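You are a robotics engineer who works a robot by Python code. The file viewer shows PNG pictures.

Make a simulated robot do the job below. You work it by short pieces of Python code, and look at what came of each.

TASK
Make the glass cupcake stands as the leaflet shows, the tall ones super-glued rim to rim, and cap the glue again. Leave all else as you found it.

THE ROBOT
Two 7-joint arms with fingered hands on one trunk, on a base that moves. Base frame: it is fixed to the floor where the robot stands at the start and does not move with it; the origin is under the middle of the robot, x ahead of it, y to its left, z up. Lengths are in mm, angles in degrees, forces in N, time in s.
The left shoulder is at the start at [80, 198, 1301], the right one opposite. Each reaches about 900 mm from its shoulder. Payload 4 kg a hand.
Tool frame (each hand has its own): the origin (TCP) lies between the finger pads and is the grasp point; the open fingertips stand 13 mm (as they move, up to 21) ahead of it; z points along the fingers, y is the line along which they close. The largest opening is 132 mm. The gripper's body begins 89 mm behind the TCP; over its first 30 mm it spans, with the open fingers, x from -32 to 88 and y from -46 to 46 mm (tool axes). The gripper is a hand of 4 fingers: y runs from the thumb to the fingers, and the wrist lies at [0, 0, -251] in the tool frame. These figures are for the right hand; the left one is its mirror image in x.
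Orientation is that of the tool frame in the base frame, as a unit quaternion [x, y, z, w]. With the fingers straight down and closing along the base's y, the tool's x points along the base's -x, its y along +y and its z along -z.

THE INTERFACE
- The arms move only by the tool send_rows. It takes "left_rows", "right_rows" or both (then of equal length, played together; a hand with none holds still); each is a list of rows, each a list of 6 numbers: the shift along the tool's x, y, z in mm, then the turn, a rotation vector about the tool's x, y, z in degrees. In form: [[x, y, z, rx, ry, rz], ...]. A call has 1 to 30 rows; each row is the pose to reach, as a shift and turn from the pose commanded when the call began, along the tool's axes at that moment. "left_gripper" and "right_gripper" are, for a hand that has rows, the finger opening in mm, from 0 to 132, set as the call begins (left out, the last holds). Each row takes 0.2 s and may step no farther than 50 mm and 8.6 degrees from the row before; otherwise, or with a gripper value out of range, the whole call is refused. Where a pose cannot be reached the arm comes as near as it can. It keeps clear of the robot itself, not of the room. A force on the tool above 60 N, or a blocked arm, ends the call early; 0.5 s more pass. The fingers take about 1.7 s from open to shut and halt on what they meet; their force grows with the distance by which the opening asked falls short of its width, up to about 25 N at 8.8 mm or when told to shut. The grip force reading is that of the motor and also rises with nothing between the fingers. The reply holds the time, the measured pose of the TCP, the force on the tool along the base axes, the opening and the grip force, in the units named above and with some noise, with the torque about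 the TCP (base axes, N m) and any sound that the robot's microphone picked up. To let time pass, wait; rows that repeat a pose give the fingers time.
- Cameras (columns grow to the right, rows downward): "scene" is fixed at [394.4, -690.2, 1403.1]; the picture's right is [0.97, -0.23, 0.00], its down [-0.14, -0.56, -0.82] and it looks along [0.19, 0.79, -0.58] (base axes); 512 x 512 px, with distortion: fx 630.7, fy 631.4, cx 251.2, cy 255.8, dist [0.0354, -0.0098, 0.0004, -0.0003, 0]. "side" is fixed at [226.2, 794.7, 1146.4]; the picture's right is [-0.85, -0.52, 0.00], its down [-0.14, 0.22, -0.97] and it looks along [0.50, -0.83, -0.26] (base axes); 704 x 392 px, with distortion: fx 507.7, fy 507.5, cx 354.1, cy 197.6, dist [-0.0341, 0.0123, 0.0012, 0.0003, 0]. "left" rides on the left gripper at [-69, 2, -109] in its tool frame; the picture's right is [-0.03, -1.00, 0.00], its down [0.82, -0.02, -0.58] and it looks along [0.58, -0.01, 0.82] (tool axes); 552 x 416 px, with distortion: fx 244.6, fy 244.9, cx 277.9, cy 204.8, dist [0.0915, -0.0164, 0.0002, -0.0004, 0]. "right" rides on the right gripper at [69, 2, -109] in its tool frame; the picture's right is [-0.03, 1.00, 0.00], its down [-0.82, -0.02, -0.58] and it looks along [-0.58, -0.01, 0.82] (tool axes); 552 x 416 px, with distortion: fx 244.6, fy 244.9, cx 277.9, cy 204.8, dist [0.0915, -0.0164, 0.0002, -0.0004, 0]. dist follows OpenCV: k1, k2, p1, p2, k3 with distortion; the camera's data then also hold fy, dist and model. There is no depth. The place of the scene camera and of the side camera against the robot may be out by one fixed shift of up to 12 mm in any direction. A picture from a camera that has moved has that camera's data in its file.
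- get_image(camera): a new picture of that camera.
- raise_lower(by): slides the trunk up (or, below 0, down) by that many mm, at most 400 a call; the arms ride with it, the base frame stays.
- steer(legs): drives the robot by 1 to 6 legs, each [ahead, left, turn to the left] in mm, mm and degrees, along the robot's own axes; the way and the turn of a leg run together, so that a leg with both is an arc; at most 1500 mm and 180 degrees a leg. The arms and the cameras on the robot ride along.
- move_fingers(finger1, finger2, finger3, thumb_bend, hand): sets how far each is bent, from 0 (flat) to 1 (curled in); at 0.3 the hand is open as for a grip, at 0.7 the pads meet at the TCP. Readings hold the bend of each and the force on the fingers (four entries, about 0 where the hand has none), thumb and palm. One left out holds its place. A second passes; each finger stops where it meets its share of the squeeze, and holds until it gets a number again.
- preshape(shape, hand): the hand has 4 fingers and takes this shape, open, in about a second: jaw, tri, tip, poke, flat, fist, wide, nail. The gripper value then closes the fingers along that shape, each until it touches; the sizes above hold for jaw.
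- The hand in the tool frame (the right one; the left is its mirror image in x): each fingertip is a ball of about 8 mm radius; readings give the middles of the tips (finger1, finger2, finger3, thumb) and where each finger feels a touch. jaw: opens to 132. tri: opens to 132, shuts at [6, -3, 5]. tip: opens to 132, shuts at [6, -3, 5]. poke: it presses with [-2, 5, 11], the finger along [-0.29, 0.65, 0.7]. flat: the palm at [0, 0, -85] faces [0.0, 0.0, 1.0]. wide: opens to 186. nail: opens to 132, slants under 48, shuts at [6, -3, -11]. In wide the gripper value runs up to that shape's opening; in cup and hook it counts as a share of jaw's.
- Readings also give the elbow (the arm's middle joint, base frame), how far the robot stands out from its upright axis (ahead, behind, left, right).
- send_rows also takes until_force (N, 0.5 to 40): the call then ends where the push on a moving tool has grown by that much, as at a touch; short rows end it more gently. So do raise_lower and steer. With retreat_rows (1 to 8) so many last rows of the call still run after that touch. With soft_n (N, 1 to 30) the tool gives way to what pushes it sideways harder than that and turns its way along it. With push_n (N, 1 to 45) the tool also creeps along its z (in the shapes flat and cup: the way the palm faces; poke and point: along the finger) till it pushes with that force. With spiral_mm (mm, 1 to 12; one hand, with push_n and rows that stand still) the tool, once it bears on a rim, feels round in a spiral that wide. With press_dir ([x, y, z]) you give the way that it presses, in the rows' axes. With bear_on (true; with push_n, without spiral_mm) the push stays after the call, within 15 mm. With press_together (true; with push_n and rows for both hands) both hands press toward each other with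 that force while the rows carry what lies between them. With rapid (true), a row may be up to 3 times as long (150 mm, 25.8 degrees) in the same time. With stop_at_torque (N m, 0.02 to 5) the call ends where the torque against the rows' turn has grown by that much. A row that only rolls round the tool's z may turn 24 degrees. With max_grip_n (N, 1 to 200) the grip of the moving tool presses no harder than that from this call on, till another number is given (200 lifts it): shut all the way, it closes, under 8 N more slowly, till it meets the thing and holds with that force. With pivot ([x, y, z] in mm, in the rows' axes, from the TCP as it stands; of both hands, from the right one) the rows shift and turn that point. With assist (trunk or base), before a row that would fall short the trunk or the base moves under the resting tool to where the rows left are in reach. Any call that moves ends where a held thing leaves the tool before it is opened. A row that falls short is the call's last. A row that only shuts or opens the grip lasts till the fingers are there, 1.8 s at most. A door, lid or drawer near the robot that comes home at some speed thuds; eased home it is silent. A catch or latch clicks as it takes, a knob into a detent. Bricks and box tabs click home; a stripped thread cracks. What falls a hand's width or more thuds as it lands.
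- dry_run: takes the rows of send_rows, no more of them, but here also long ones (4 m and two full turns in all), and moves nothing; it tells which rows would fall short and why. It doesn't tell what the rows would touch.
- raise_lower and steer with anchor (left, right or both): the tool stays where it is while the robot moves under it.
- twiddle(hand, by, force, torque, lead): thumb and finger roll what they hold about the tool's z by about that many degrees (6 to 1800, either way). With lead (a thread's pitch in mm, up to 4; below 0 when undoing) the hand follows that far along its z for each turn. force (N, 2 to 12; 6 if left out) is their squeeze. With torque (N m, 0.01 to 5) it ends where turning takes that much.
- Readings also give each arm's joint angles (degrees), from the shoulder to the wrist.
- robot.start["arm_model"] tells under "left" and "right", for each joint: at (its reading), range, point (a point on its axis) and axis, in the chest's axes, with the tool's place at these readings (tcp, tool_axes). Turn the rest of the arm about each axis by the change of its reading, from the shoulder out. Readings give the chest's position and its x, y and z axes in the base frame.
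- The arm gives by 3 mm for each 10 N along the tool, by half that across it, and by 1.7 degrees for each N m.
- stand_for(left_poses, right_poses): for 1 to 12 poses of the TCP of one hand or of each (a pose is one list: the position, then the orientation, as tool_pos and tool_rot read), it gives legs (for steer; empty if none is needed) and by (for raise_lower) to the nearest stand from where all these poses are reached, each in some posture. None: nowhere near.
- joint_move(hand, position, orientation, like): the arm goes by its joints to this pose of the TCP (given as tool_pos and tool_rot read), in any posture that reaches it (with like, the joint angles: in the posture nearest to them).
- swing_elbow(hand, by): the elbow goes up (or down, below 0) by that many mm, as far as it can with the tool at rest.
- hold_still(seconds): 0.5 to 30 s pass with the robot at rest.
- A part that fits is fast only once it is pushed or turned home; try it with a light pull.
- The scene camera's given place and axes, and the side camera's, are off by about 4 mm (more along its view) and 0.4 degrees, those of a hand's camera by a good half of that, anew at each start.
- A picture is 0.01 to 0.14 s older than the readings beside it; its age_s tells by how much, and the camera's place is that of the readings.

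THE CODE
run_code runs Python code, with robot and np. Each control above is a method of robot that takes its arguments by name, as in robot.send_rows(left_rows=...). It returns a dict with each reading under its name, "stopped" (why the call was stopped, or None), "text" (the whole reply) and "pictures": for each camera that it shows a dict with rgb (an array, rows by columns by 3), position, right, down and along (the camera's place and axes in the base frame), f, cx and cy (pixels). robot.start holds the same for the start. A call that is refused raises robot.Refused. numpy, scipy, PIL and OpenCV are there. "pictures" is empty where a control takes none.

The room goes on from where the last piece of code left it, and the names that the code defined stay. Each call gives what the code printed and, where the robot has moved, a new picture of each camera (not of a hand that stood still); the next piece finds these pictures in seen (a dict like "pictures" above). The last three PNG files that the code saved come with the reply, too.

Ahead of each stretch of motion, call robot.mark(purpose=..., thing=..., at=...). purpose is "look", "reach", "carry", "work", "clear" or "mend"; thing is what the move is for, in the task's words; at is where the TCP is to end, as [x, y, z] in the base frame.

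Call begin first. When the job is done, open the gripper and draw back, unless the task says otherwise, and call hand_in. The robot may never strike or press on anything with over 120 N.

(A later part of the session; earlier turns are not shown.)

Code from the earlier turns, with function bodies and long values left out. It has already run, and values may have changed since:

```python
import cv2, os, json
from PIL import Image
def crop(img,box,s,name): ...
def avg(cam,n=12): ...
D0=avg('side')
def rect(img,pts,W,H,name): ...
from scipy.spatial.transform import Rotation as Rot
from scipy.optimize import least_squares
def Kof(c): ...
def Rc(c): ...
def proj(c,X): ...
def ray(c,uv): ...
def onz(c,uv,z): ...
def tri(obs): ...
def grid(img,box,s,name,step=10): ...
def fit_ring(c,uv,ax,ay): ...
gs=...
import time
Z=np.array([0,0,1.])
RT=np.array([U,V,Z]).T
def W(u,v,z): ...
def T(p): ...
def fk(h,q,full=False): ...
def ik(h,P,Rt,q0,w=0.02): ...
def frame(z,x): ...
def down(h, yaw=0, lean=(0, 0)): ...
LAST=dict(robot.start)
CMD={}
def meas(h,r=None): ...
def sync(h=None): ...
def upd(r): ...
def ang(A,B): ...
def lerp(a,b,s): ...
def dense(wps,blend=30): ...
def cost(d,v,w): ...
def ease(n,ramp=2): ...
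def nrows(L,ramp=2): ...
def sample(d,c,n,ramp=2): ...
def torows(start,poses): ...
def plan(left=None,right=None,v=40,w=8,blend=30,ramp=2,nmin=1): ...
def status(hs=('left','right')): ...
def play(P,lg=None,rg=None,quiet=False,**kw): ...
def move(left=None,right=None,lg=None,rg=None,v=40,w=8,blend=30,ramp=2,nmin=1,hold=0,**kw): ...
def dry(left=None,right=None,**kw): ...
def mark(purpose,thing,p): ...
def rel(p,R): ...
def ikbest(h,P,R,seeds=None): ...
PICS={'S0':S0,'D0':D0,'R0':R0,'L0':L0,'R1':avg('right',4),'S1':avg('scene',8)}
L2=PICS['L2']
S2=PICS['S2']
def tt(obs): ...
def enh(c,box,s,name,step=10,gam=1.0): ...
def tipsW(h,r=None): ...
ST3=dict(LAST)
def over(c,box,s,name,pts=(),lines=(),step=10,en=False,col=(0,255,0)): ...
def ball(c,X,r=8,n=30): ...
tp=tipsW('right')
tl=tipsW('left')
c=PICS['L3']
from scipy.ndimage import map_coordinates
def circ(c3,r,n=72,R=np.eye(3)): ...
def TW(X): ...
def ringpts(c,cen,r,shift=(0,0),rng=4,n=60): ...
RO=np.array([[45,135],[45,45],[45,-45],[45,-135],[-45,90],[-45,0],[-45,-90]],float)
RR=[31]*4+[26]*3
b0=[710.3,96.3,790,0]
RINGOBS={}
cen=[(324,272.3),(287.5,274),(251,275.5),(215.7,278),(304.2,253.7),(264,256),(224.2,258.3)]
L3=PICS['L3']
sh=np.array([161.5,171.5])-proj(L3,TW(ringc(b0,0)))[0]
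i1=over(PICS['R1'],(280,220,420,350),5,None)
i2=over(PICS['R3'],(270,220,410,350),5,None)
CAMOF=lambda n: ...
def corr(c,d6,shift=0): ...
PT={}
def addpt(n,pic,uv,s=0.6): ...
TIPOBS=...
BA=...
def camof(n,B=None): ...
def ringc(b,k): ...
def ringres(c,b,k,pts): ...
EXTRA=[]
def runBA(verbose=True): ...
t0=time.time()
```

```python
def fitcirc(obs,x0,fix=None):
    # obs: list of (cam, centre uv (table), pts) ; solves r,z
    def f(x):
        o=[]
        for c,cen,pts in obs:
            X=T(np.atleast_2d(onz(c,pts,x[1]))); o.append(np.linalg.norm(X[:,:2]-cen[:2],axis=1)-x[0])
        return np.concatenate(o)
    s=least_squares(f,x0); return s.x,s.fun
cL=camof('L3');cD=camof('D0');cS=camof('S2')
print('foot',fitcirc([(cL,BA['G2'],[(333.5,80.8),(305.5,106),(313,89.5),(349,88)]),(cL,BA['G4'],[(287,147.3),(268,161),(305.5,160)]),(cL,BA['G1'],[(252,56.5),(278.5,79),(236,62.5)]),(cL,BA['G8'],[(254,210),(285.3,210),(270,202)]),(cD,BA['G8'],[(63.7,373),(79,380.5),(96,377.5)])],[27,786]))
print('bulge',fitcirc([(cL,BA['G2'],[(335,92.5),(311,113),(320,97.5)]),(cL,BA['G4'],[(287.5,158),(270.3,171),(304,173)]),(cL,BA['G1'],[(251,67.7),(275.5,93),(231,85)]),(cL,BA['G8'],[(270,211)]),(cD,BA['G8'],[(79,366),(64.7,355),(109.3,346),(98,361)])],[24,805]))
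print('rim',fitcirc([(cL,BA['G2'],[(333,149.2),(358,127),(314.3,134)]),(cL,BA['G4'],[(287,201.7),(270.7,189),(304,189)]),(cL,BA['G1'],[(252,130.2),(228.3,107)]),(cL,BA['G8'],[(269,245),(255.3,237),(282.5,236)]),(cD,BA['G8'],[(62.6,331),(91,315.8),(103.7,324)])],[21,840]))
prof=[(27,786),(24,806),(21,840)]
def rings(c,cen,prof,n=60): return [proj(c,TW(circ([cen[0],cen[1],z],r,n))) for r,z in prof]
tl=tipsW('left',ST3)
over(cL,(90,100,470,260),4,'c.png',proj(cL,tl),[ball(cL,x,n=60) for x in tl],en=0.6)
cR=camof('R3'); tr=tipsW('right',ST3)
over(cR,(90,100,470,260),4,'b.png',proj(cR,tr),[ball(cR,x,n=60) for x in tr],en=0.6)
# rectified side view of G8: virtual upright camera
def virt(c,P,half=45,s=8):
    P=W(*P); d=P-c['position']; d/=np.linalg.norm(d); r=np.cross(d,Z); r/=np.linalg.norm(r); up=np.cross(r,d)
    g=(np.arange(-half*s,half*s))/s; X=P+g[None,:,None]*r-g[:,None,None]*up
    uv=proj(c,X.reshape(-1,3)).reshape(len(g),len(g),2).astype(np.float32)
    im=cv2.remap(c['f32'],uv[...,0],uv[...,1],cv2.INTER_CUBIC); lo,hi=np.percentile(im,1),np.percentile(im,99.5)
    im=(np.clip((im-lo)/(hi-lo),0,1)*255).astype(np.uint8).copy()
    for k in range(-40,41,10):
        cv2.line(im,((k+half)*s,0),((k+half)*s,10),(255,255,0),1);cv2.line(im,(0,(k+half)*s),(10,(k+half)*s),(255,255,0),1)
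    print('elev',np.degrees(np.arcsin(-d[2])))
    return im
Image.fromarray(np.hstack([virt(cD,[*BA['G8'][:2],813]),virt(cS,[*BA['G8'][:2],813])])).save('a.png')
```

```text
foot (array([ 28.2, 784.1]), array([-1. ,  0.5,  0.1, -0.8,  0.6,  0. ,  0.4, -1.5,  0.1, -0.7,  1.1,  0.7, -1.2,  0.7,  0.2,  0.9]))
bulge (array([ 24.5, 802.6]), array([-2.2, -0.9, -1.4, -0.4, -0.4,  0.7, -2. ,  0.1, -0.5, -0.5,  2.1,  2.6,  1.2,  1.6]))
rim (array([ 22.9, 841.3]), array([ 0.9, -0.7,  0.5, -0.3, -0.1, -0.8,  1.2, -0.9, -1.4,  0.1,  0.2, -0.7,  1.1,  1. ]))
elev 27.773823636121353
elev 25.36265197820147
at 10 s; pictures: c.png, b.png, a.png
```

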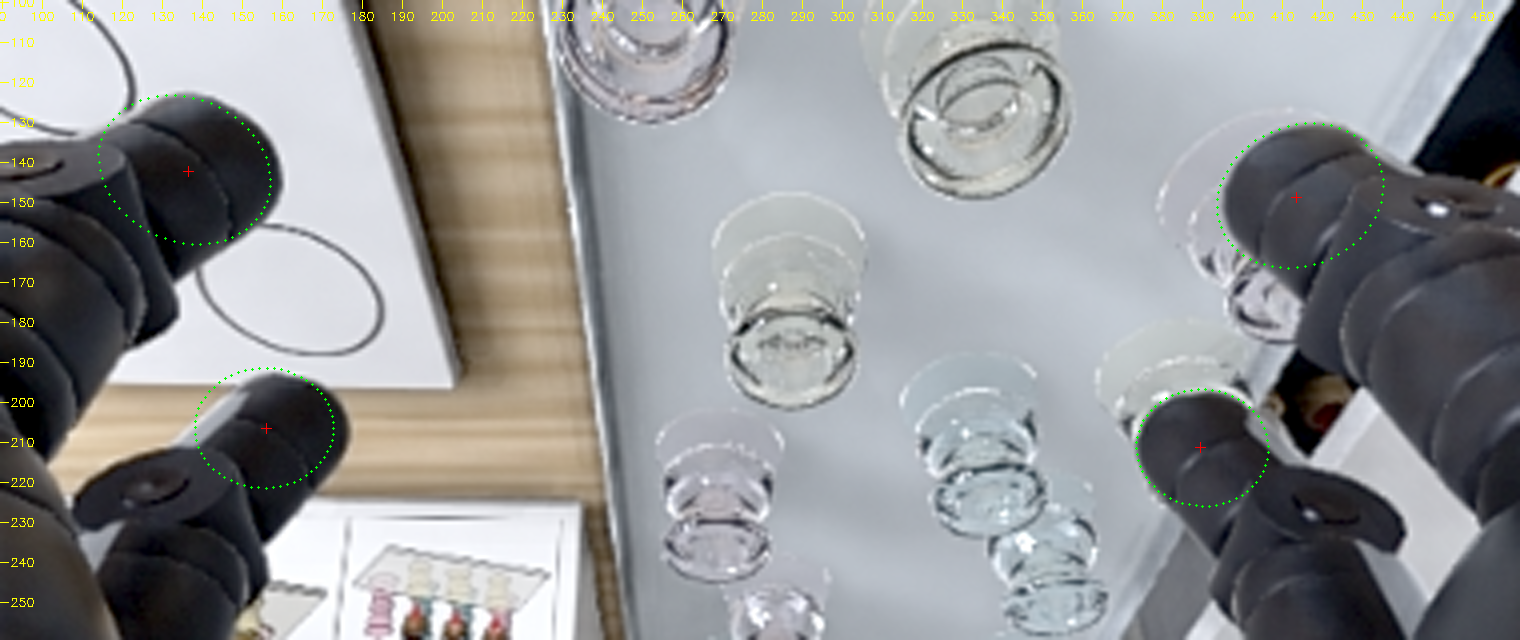

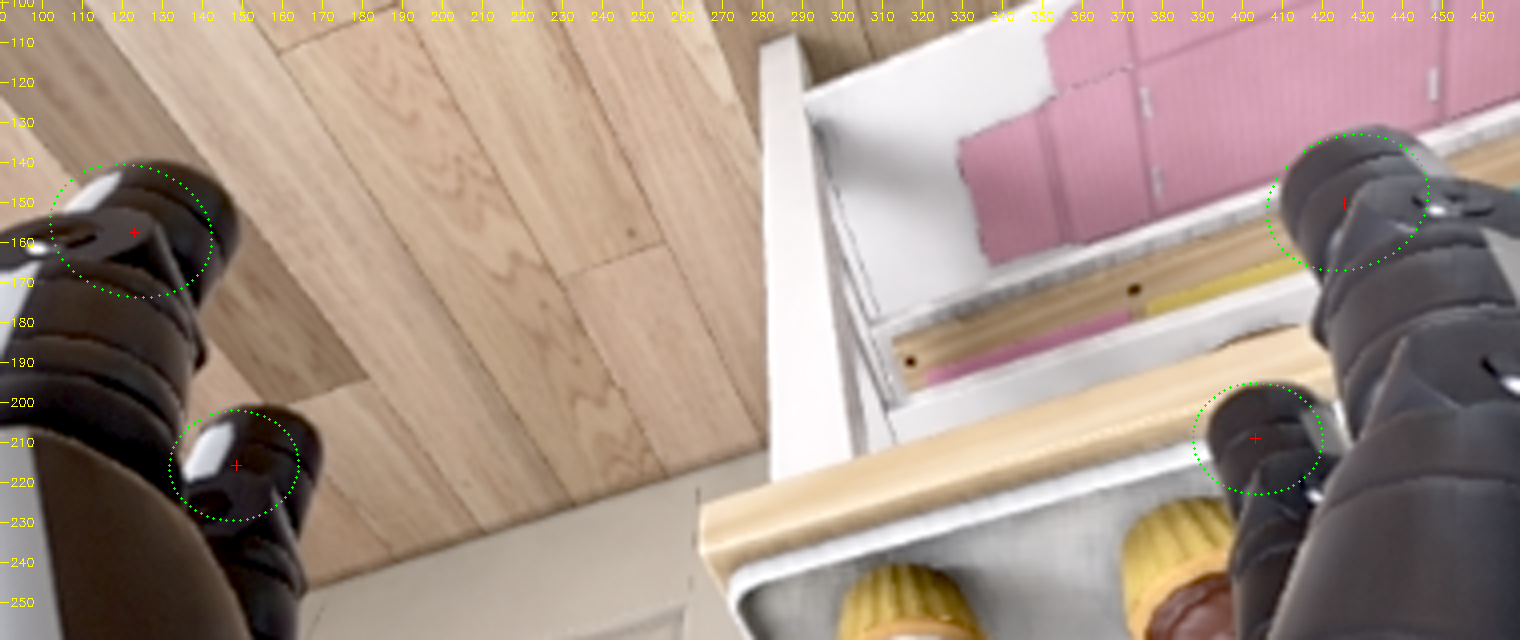

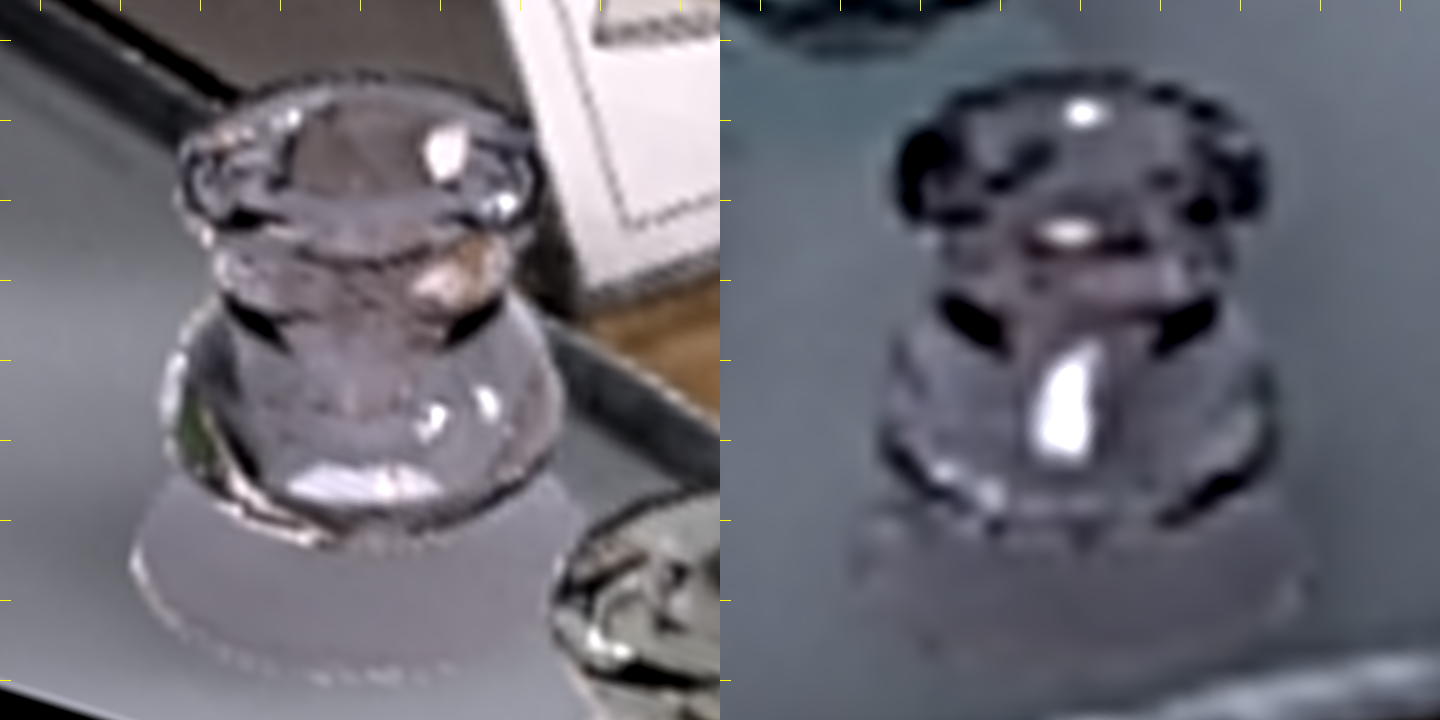

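```python
G={i:BA['G%d'%i].copy() for i in range(1,12)}
def snap(name,n=4):
    PICS[name]=avg(CAMOF(name),n); PICS[name]['tool']={h:meas(h) for h in('left','right')}; PICS[name]['tips']={h:np.array(LAST[h+'_fingertips']) for h in('left','right')}
    return camof(name)
g=G[1]
mark('reach','pink glass',(g[0],g[1],833))
dry([((g[0],g[1],880),down('left'))])
move([((g[0],g[1],920),down('left')),((g[0],g[1],878),down('left'))],lg=72,v=30)
c=snap('L4')
prof=[(28.5,785),(25,804),(22.7,840.5)]
over(c,(170,60,390,260),5,'a.png',lines=rings(c,g,prof,90),en=True)
print(LAST['left_fingertips'])
```

```text
5 rows: every row is in reach
left fingertips at the last pose, as now bent (base frame): [[568.0, 384.0, 875.0], [604.0, 389.0, 875.0], [588.0, 514.0, 875.0], [552.0, 509.0, 875.0]]
t 12.0 stopped: None []
  left pos [629.8 370.8 878.7] err [-1.3 -1.6  0.7] rot err 0.34 F [ 0.   0.1 -0.2] w 71.1 gf 0.1 ff [0.0, 0.0, 0.0, 0.0, 0.1, 0.0] 
     q [-5.8, -28.5, 14.1, 125.5, 122.6, 144.7, 38.3] elbow [ 335.1  398.7 1054.7]
[[-17.9, 44.5, 5.2], [18.1, 44.5, 5.4], [17.6, -44.6, 5.3], [-17.7, -44.1, 4.8]]
at 12 s; pictures: scene, left, side, a.png
```

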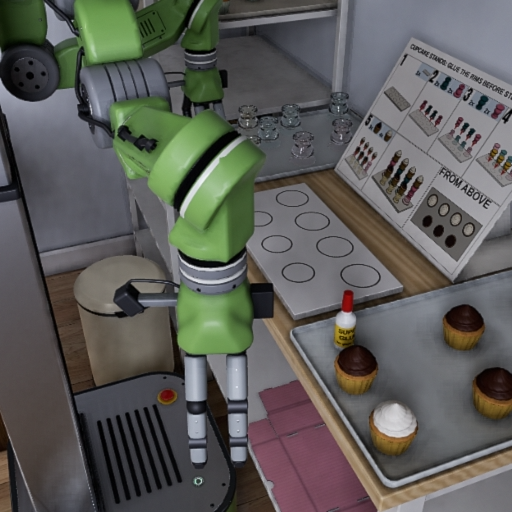

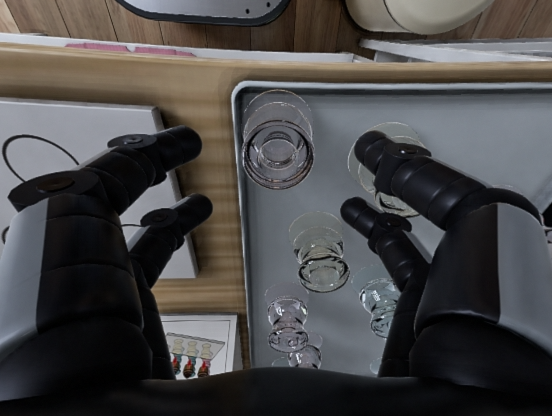

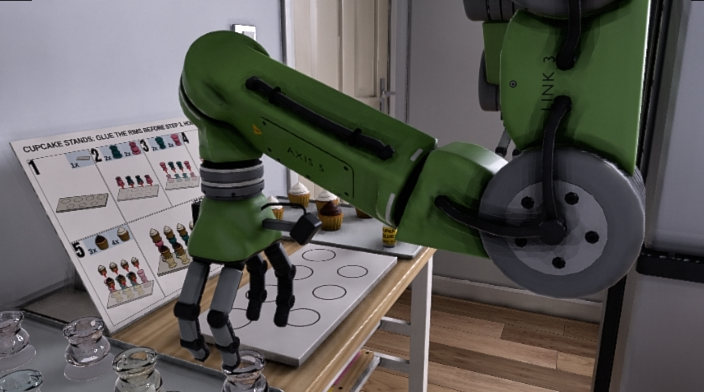

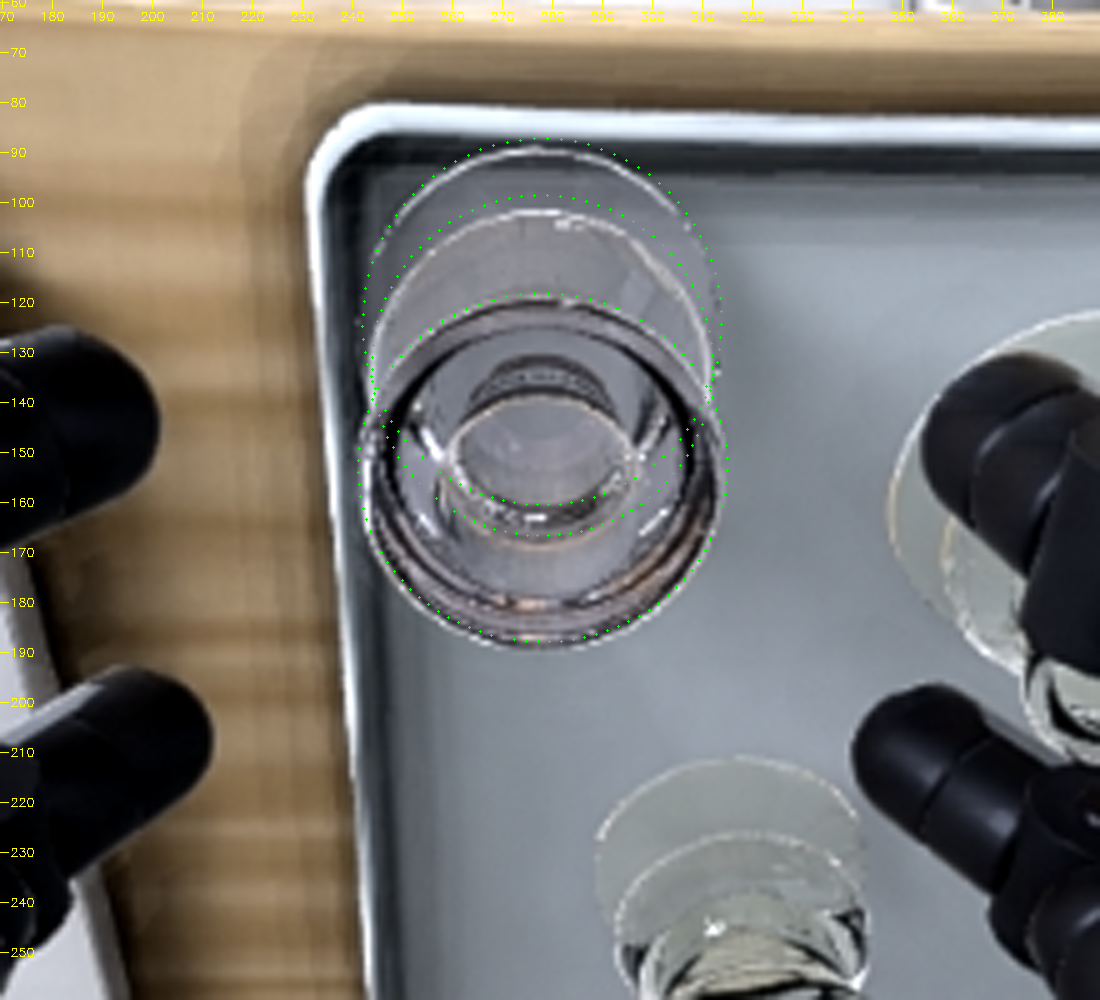

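```python
def comp(h,p,R):
    pm,Rm=meas(h); pc,Rcm=CMD[h]
    return (np.array(p,float)-(pm-pc), R@(Rm.T@Rcm))
def grip(h,w,n=1,**kw):
    r=upd(robot.send_rows(**{h+'_rows':[[0.]*6]*n,h+'_gripper':float(w)},**kw)); status((h,))
    print('   tips',LAST[h+'_fingertips']); return r
move([comp('left',(g[0]+0.5,g[1],833),down('left'))],v=20)
r=grip('left',0,max_grip_n=18)
print(r['text'])
c=snap('L5')
over(c,(150,60,410,300),4,'a.png',lines=rings(c,g,prof,90),en=True)
d=snap('D5',6); over(d,(170,290,310,392),7,'b.png',en=0.7)
```

```text
t 13.3 stopped: None []
  left pos [631.9 373.7 833.6] err [-1.1 -0.2  1.3] rot err 0.18 F [-0.6  0.6  1. ] w 71.3 gf 0.1 ff [0.0, 0.0, 0.0, 0.1, 0.0, 0.0] 
     q [-5.7, -25.9, 6.6, 122.2, 133.6, 128.7, 48.9] elbow [ 327.1  401.3 1050.2]
t 15.8 stopped: None []
  left pos [632.1 373.3 834. ] err [-0.9 -0.7  1.7] rot err 0.41 F [-0.7 -1.   1.8] w 19.8 gf 12.6 ff [9.7, 8.4, 9.3, 0.0, 8.1, 0.1] 
     q [-5.7, -25.9, 6.6, 122.3, 133.7, 128.7, 48.9] elbow [ 327.1  401.3 1050.2]
   tips [[-17.6, 17.9, 4.9], [17.3, 19.7, 4.9], [18.2, -16.0, 5.1], [-18.7, -14.2, 4.8]]
t: 15.8
left_tool_pos: [579.8, 450.3, 834.0]
left_tool_rot: [0.998, 0.061, 0.004, -0.003]
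left_contact_force: [-0.6, -1.1, 1.8]
left_mean force: [0.01, -0.09, 0.32]
left_wrist_torque: [-0.11, -0.07, -0.01]
left_width: 19.8
left_gripper_force: 12.6
left_shape: jaw
left_bend: [0.64, 0.63, 0.65, 0.65]
left_finger forces: [9.7, 8.4, 9.3, 0.0, 8.1, 0.1]
left_fingertips: [[-17.6, 17.9, 4.9], [17.3, 19.7, 4.9], [18.2, -16.0, 5.1], [-18.7, -14.2, 4.8]]
left_touch: [[-13.6, 15.1, 8.8], [13.8, 17.8, 10.8], [14.8, -12.5, 9.2], [-15.4, -13.7, -1.1]]
left_joint angles: [-5.7, -25.9, 6.6, 122.3, 133.7, 128.7, 48.9]
left_elbow: [273.7, 439.5, 1050.2]
right_tool_pos: [470.2, -257.3, 928.0]
right_tool_rot: [0.108, 0.994, 0.001, 0.001]
right_contact_force: [0.4, 0.1, -0.5]
right_mean force: [0.04, -0.1, 0.05]
right_wrist_torque: [0.01, -0.04, 0.0]
right_width: 132.1
right_gripper_force: 0.1
right_shape: jaw
right_bend: [0.3, 0.3, 0.3, 0.3]
right_finger forces: [0.0, 0.1, 0.0, 0.0, 0.0, 0.1]
right_fingertips: [[18.1, 74.0, 4.8], [-17.8, 73.7, 5.4], [-18.7, -74.3, 5.6], [18.1, -74.0, 5.2]]
right_joint angles: [88.7, -41.7, 75.0, 73.5, 129.1, 136.1, -29.8]
right_elbow: [420.0, 41.8, 1128.7]
left joints allow a turn about the tool's z of: [220.0, -120.0]
trunk travel left (down, up): [-782.0, 58.0]
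robot x, y, heading: [316.3, 231.7, 7.9]
stands out: [350.0, 275.0, 275.0, 597.0]
chest position: [315.4, 236.2, 1372.5]
chest axes: [[0.9913, 0.1318, -0.0003], [-0.1318, 0.9913, 0.0006], [0.0004, -0.0005, 1.0]]
at 16 s; pictures: scene, left, side, a.png, b.png
```

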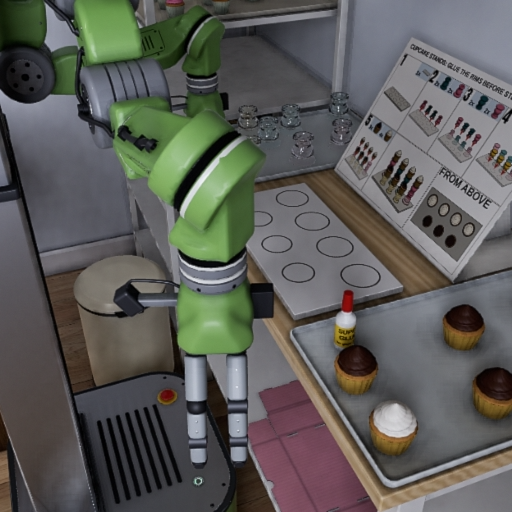

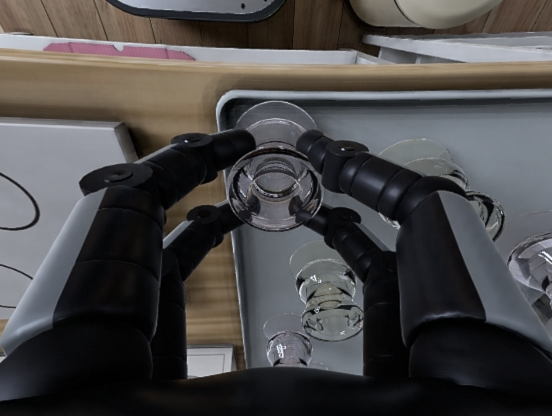

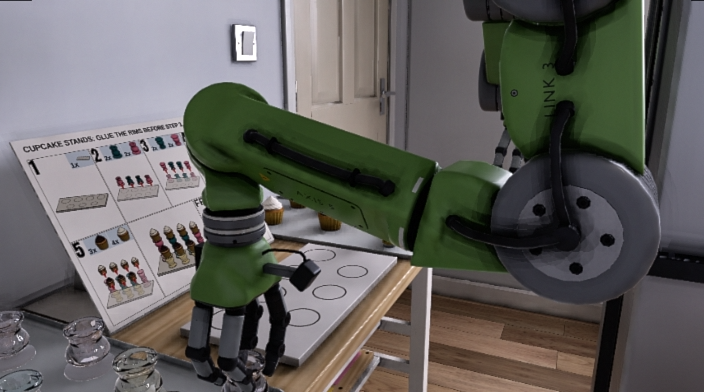

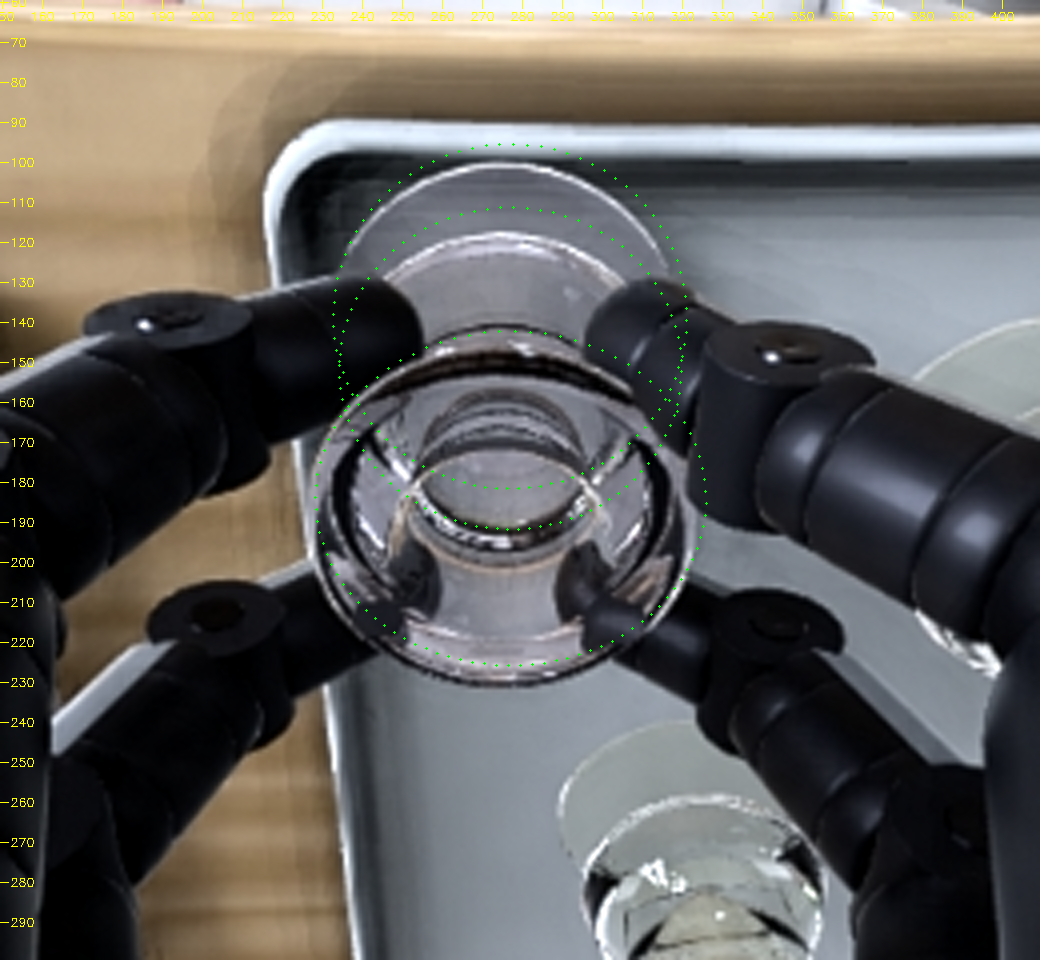

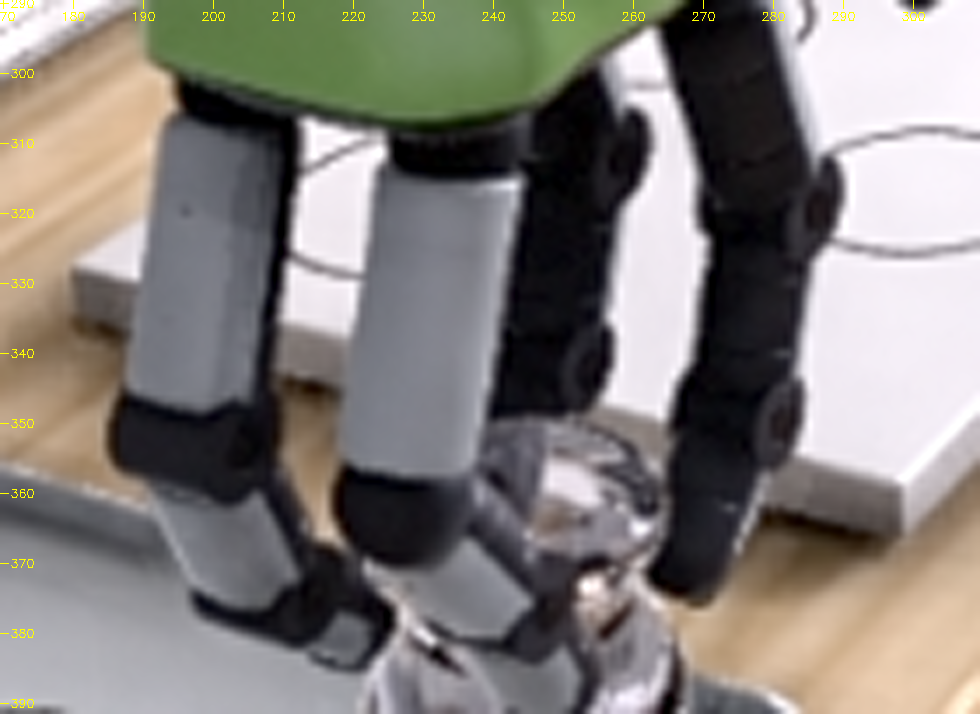

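```python
def tipcentre(h):
    t=np.array(LAST[h+'_fingertips'])
    s=least_squares(lambda x:np.linalg.norm(t[:,:2]-x[:2],axis=1)-x[2],[0,0,25.]); return s.x
print(tipcentre('left'))
RG=[ringc(BA['board'],k) for k in range(7)]; print(np.array(RG))
Rd=down('left'); off=Rd@np.r_[tipcentre('left')[:2],0]
t=RG[3]-off; t[2]=834+9
wp=[((632,373,880),Rd),((t[0],t[1],885),Rd),((t[0],t[1],t[2]+15),Rd)]
r=dry(wp+[(t,Rd)],v=35)
if 'every row' in r['text']:
    mark('carry','pink glass',t)
    move(wp,v=35)
    print(LAST['left_fingertips'],tipcentre('left'))
    c=snap('L6'); d=snap('D6',6); s=snap('S6',6)
    b=BA['board']
    over(c,(150,40,410,280),4,'a.png',lines=[proj(c,TW(circ(RG[k],31))) for k in (2,3)],en=True)
    over(d,(270,180,380,290),8,'b.png',en=0.7)
```

```text
[ 0.6  1.3 24.7]
[[760.1 231.6 793.2]
 [760.5 141.6 793.2]
 [760.9  51.7 793.2]
 [761.4 -38.2 793.2]
 [670.3 186.1 793.2]
 [670.8  96.2 793.2]
 [671.2   6.3 793.2]]
17 rows: every row is in reach
left fingertips at the last pose, as now bent (base frame): [[743.0, 39.0, 839.0], [779.0, 43.0, 839.0], [775.0, 78.0, 839.0], [738.0, 72.0, 839.0]]
t 20.2 stopped: None []
  left pos [761.5 -37.4 858. ] err [ 0.8 -0.4  0. ] rot err 0.27 F [ 1.2  0.2 -1.5] w 18.5 gf 18.2 ff [16.5, 17.6, 18.7, 0.1, 16.3, 0.0] 
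     q [-51.8, 41.6, -5.6, 56.8, 143.0, 113.3, 104.5] elbow [ 571.2  204.  1133.9]
[[-18.6, 17.0, 5.2], [17.3, 19.7, 4.9], [18.2, -16.0, 5.1], [-19.0, -12.7, 4.1]] [ 0.8  1.6 24.6]
at 20 s; pictures: scene, left, side, a.png, b.png
```

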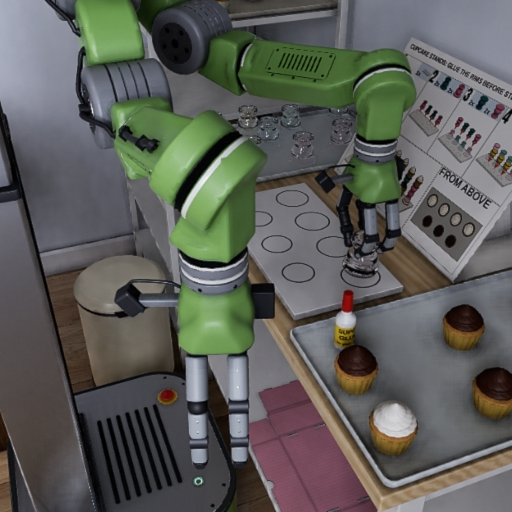

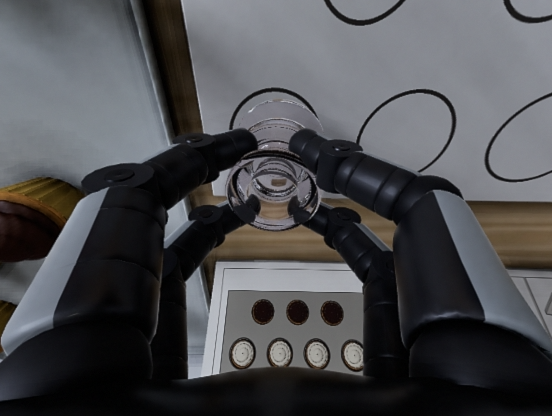

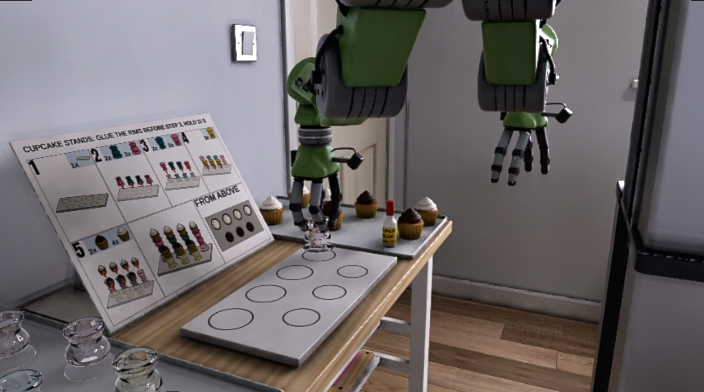

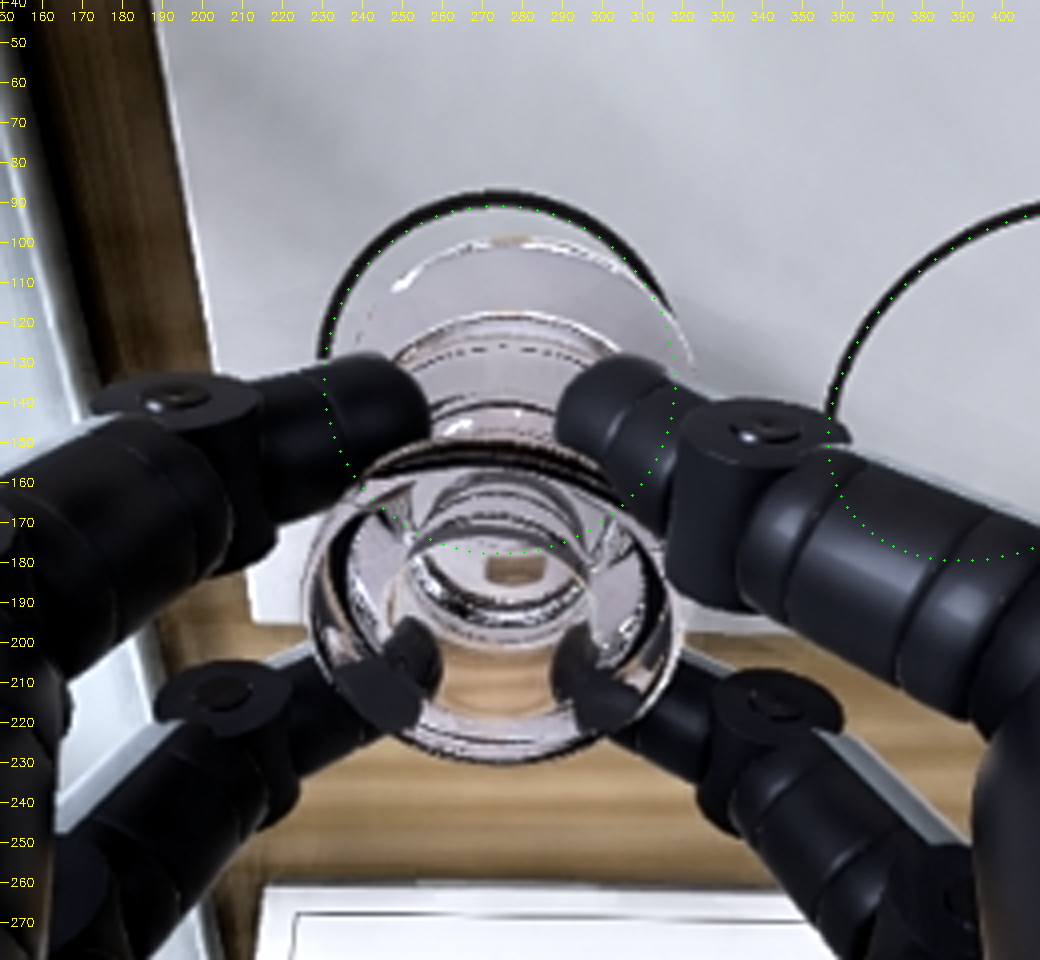

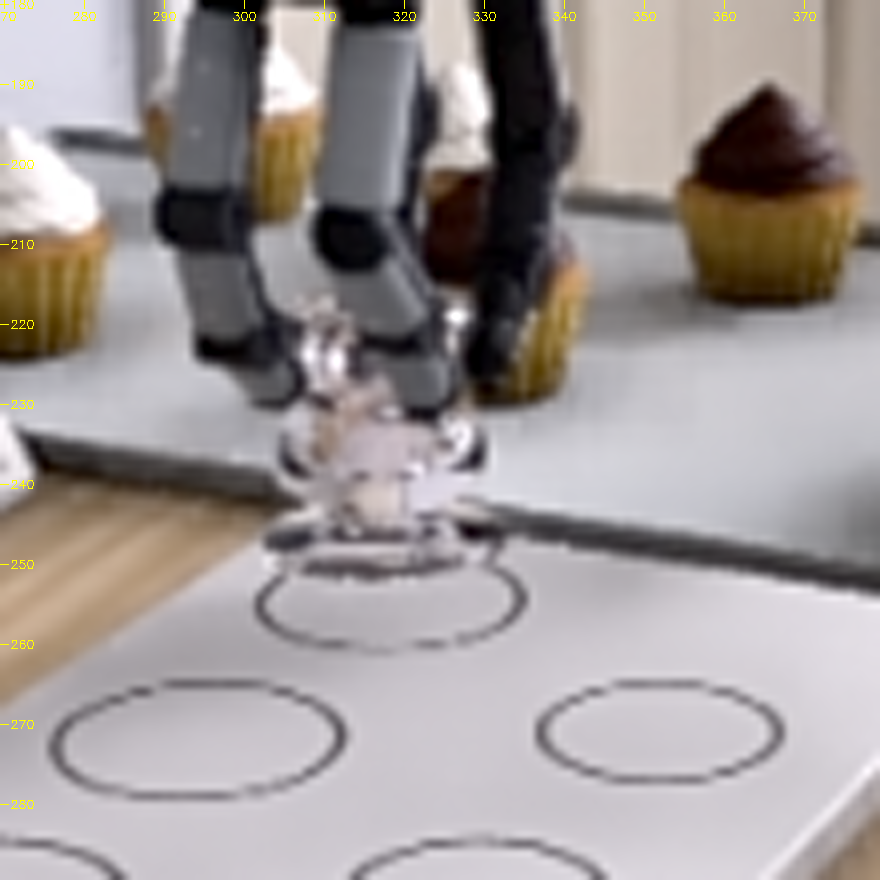

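```python
def lower(h,p,R,z_end,f=3.0,step=2.0,pre=None,**kw):
    # go to p (a little above the touch), then straight down in short rows till the touch
    a=comp(h,p,R); poses=sample(*(lambda d:(d,cost(d,5,3)))(dense([CMD[h],a])),max(1,int(np.ceil(np.linalg.norm(a[0]-CMD[h][0])/5))),0)
    n=int(np.ceil((p[2]-z_end)/step))
    poses+=[(a[0]-Z*step*(i+1),a[1]) for i in range(n)]
    return play({h:poses},until_force=f,**kw)
r=lower('left',(758.6,-39.8,849),Rd,838)
print(r['stopped'],LAST['left_fingertips'])
c=snap('L7')
over(c,(200,70,350,240),6,'a.png',lines=[proj(c,TW(circ(RG[k],31))) for k in (2,3)],en=True)
```

```text
t 22.0 stopped: stopped in row 6 (left hand): the force on the tool changed by as much as was asked; the commanded pose now lies on the row's line, as far along as the tool got []
  left pos [758.1 -39.6 846.6] err [0. 0. 0.] rot err 0.00 F [0.6 0.7 0.1] w 18.5 gf 17.8 ff [17.0, 18.1, 18.9, 0.0, 16.6, 0.1] 
     q [-52.6, 42.2, -6.6, 54.7, 144.2, 109.8, 107.1] elbow [ 568.5  201.6 1134.3]
stopped in row 6 (left hand): the force on the tool changed by as much as was asked; the commanded pose now lies on the row's line, as far along as the tool got [[-18.6, 17.0, 5.2], [17.7, 18.6, 4.6], [18.2, -16.0, 5.1], [-19.0, -12.7, 4.1]]
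at 22 s; pictures: scene, left, side, a.png
```

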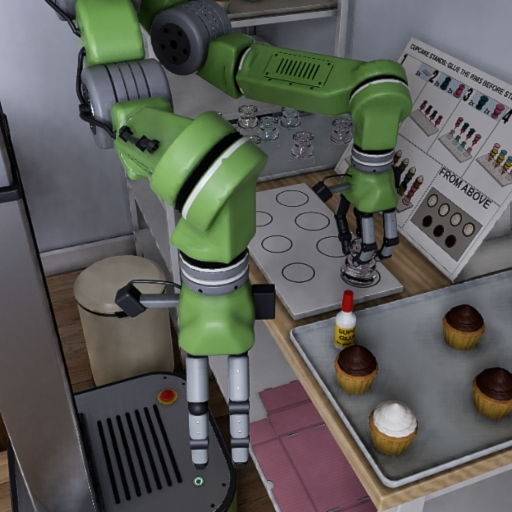

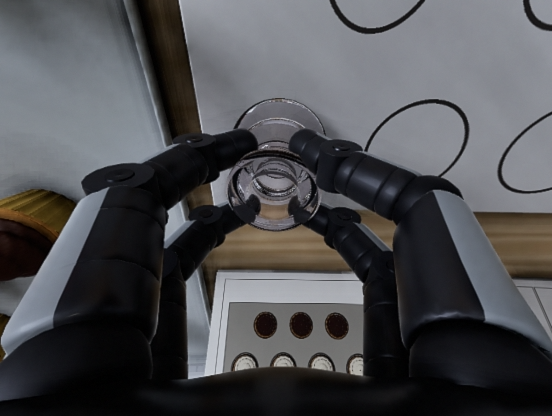

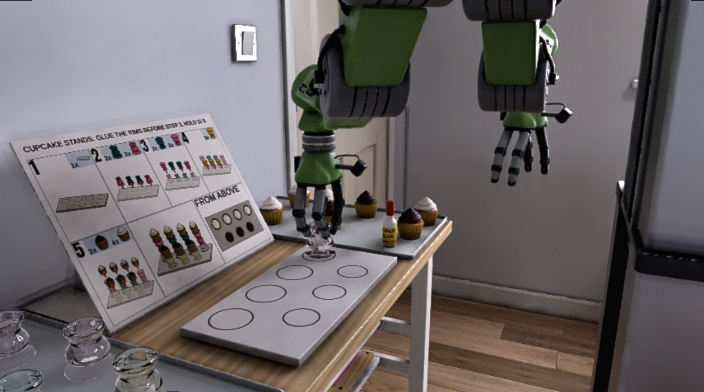

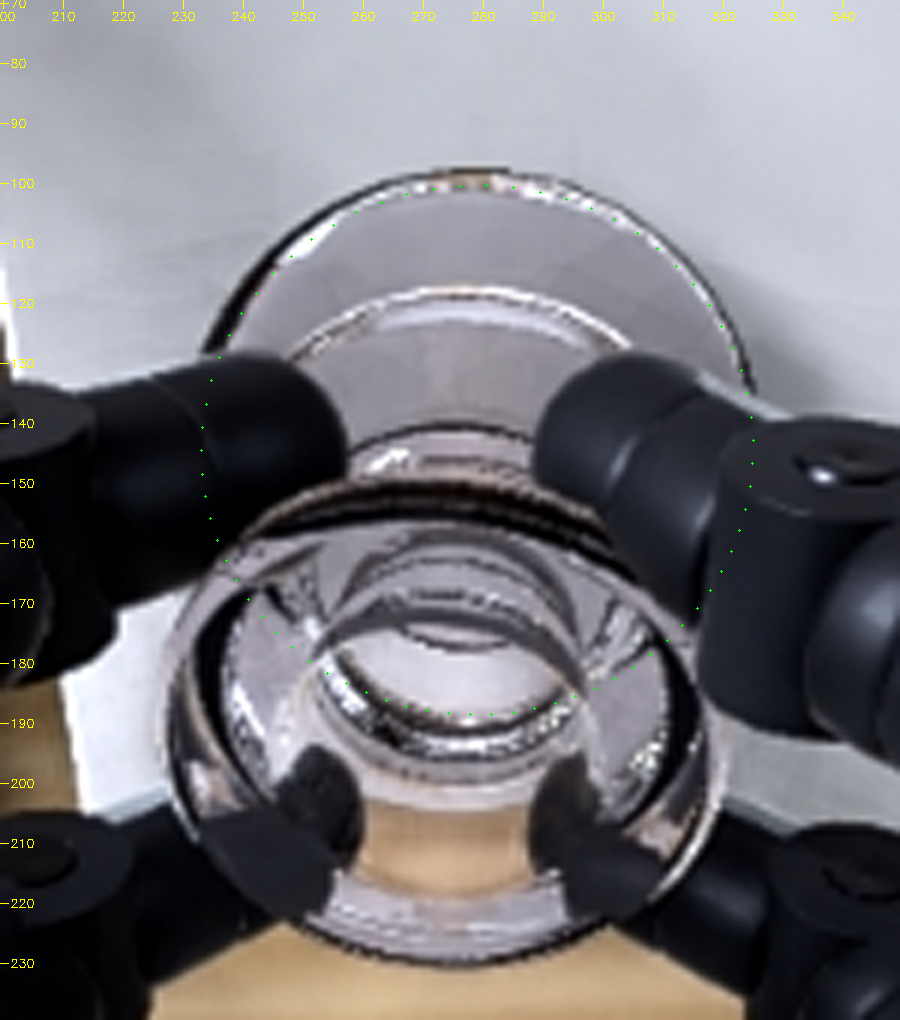

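```python
cS=camof('S2');cL2=camof('L2');cL3=camof('L3');cD=camof('D0')
i1=over(cL3,(340,0,552,340),3,None); i2=over(cL2,(380,40,552,380),3,None); 
Image.fromarray(np.hstack([i1,i2])).save('a.png')
over(cS,(130,0,370,200),5,'b.png')
print('leaf',T(tri([(cS,(412,37.5)),(cD,(9,141.5))])[0]),T(tri([(cS,(334,169.5)),(cD,(110,333))])[0]),T(tri([(cS,(453.5,281)),(cD,(274,240))])[0]))
```

```text
leaf [1048.1  322.4 1043.3] [898.2 322.6 784.5] [899.7 -97.  783.5]
at 22 s; pictures: a.png, b.png
```

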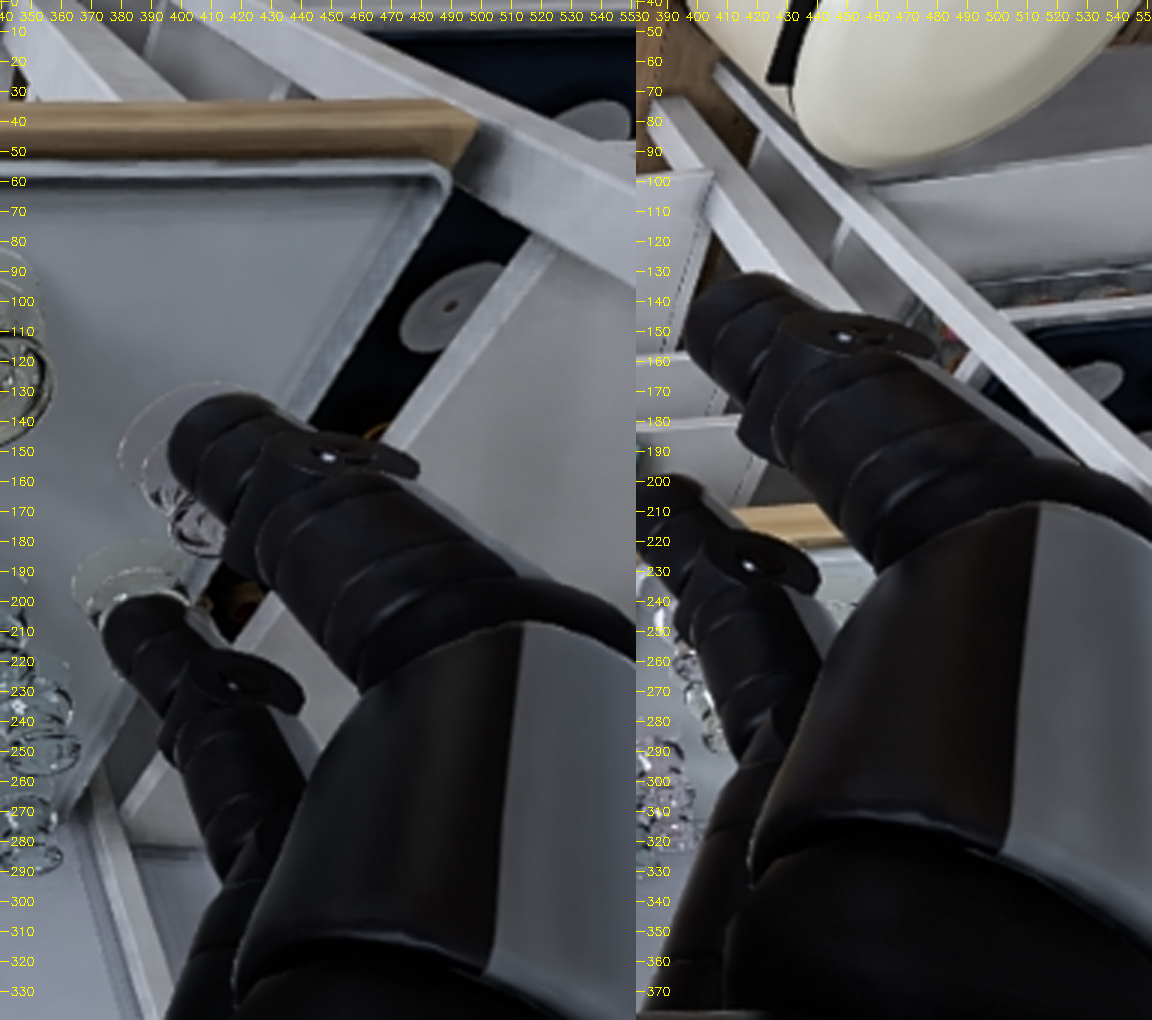

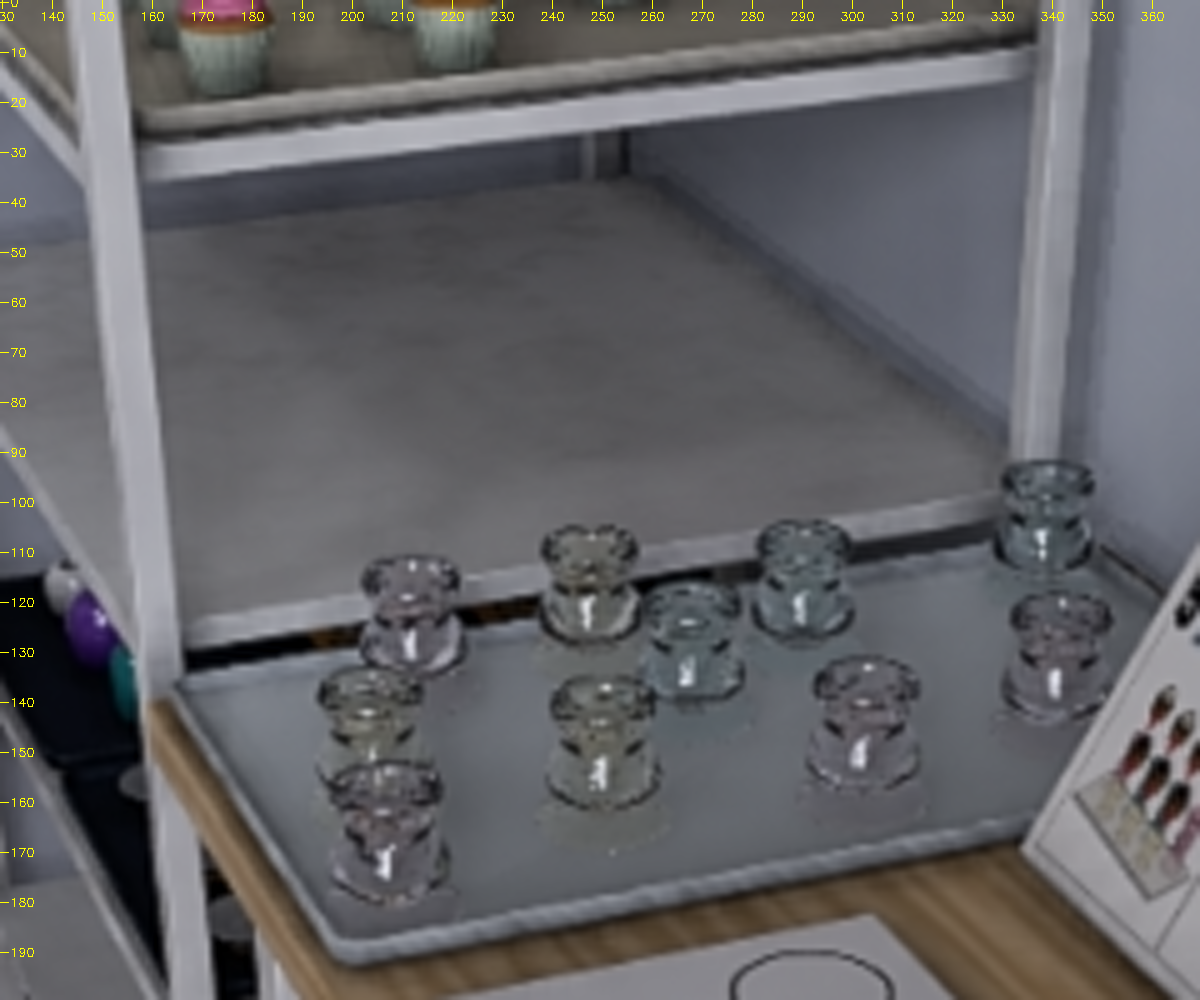

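```python
print('shelf near top',tt([(cS,(166,122.8)),(cL3,(525,82.5))]),'bottom',tt([(cS,(166.3,128.7)),(cL3,(516,78))]))
print('shelf far top',tt([(cS,(331.5,97.5)),(cL3,(381,272))]))
print('tray far corner',tt([(cS,(350,108)),(cL3,(361,272))]), 'tray near',tt([(cS,(164.5,135.5)),(cL3,(488,59))]))
print('rack foot',T(onz(cS,(184,370),0)),T(onz(cL2,(405,62),0)))
for uv in [(500,57+0),(552,95),(405,0),(552,57),(366,290),(383,335),(380,290),(396,335)]:
    d=T(ray(cL3,uv));o=T(cL3['position']); print(uv,o+d*(622-o[1])/d[1])
print('wall',T(onz(cL3,(300,281),783)),T(onz(cL3,(300,276),783)),T(onz(cL3,(300,271),795)))
print('tray right rim',T(onz(cL3,(232,150),795)),T(onz(cL3,(248,260),795)),'front rim',T(onz(cL3,(300,54),795)))
```

```text
shelf near top (array([619.1, 651.6, 804.5]), array([1.5, 1.5])) bottom (array([619.7, 653.4, 789. ]), array([2.3, 2.3]))
shelf far top (array([1060. ,  660.6,  794.7]), array([4.3, 4.3]))
tray far corner (array([1099.1,  628.2,  773.9]), array([2.7, 2.7])) tray near (array([602.8, 611.4, 791.1]), array([0.3, 0.3]))
rack foot [599.7 637.7   0. ] [601.4 632.8   0. ]
(500, 57) [601.6 622.  790.9]
(552, 95) [606.3 622.  866.9]
(405, 0) [601.  622.  504.6]
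(552, 57) [586.4 622.  842.8]
(366, 290) [1082.   622.   825.6]
(383, 335) [1057.1  622.   926.9]
(380, 290) [1009.3  622.   857.1]
(396, 335) [1001.3  622.   941.7]
wall [1133.   472.6  783. ] [1104.9  470.   783. ] [1055.6  464.6  795. ]
tray right rim [713.6 338.8 795. ] [1007.9  342.7  795. ] front rim [597.6 420.9 795. ]
at 22 s; pictures: none, as the robot has not moved
```

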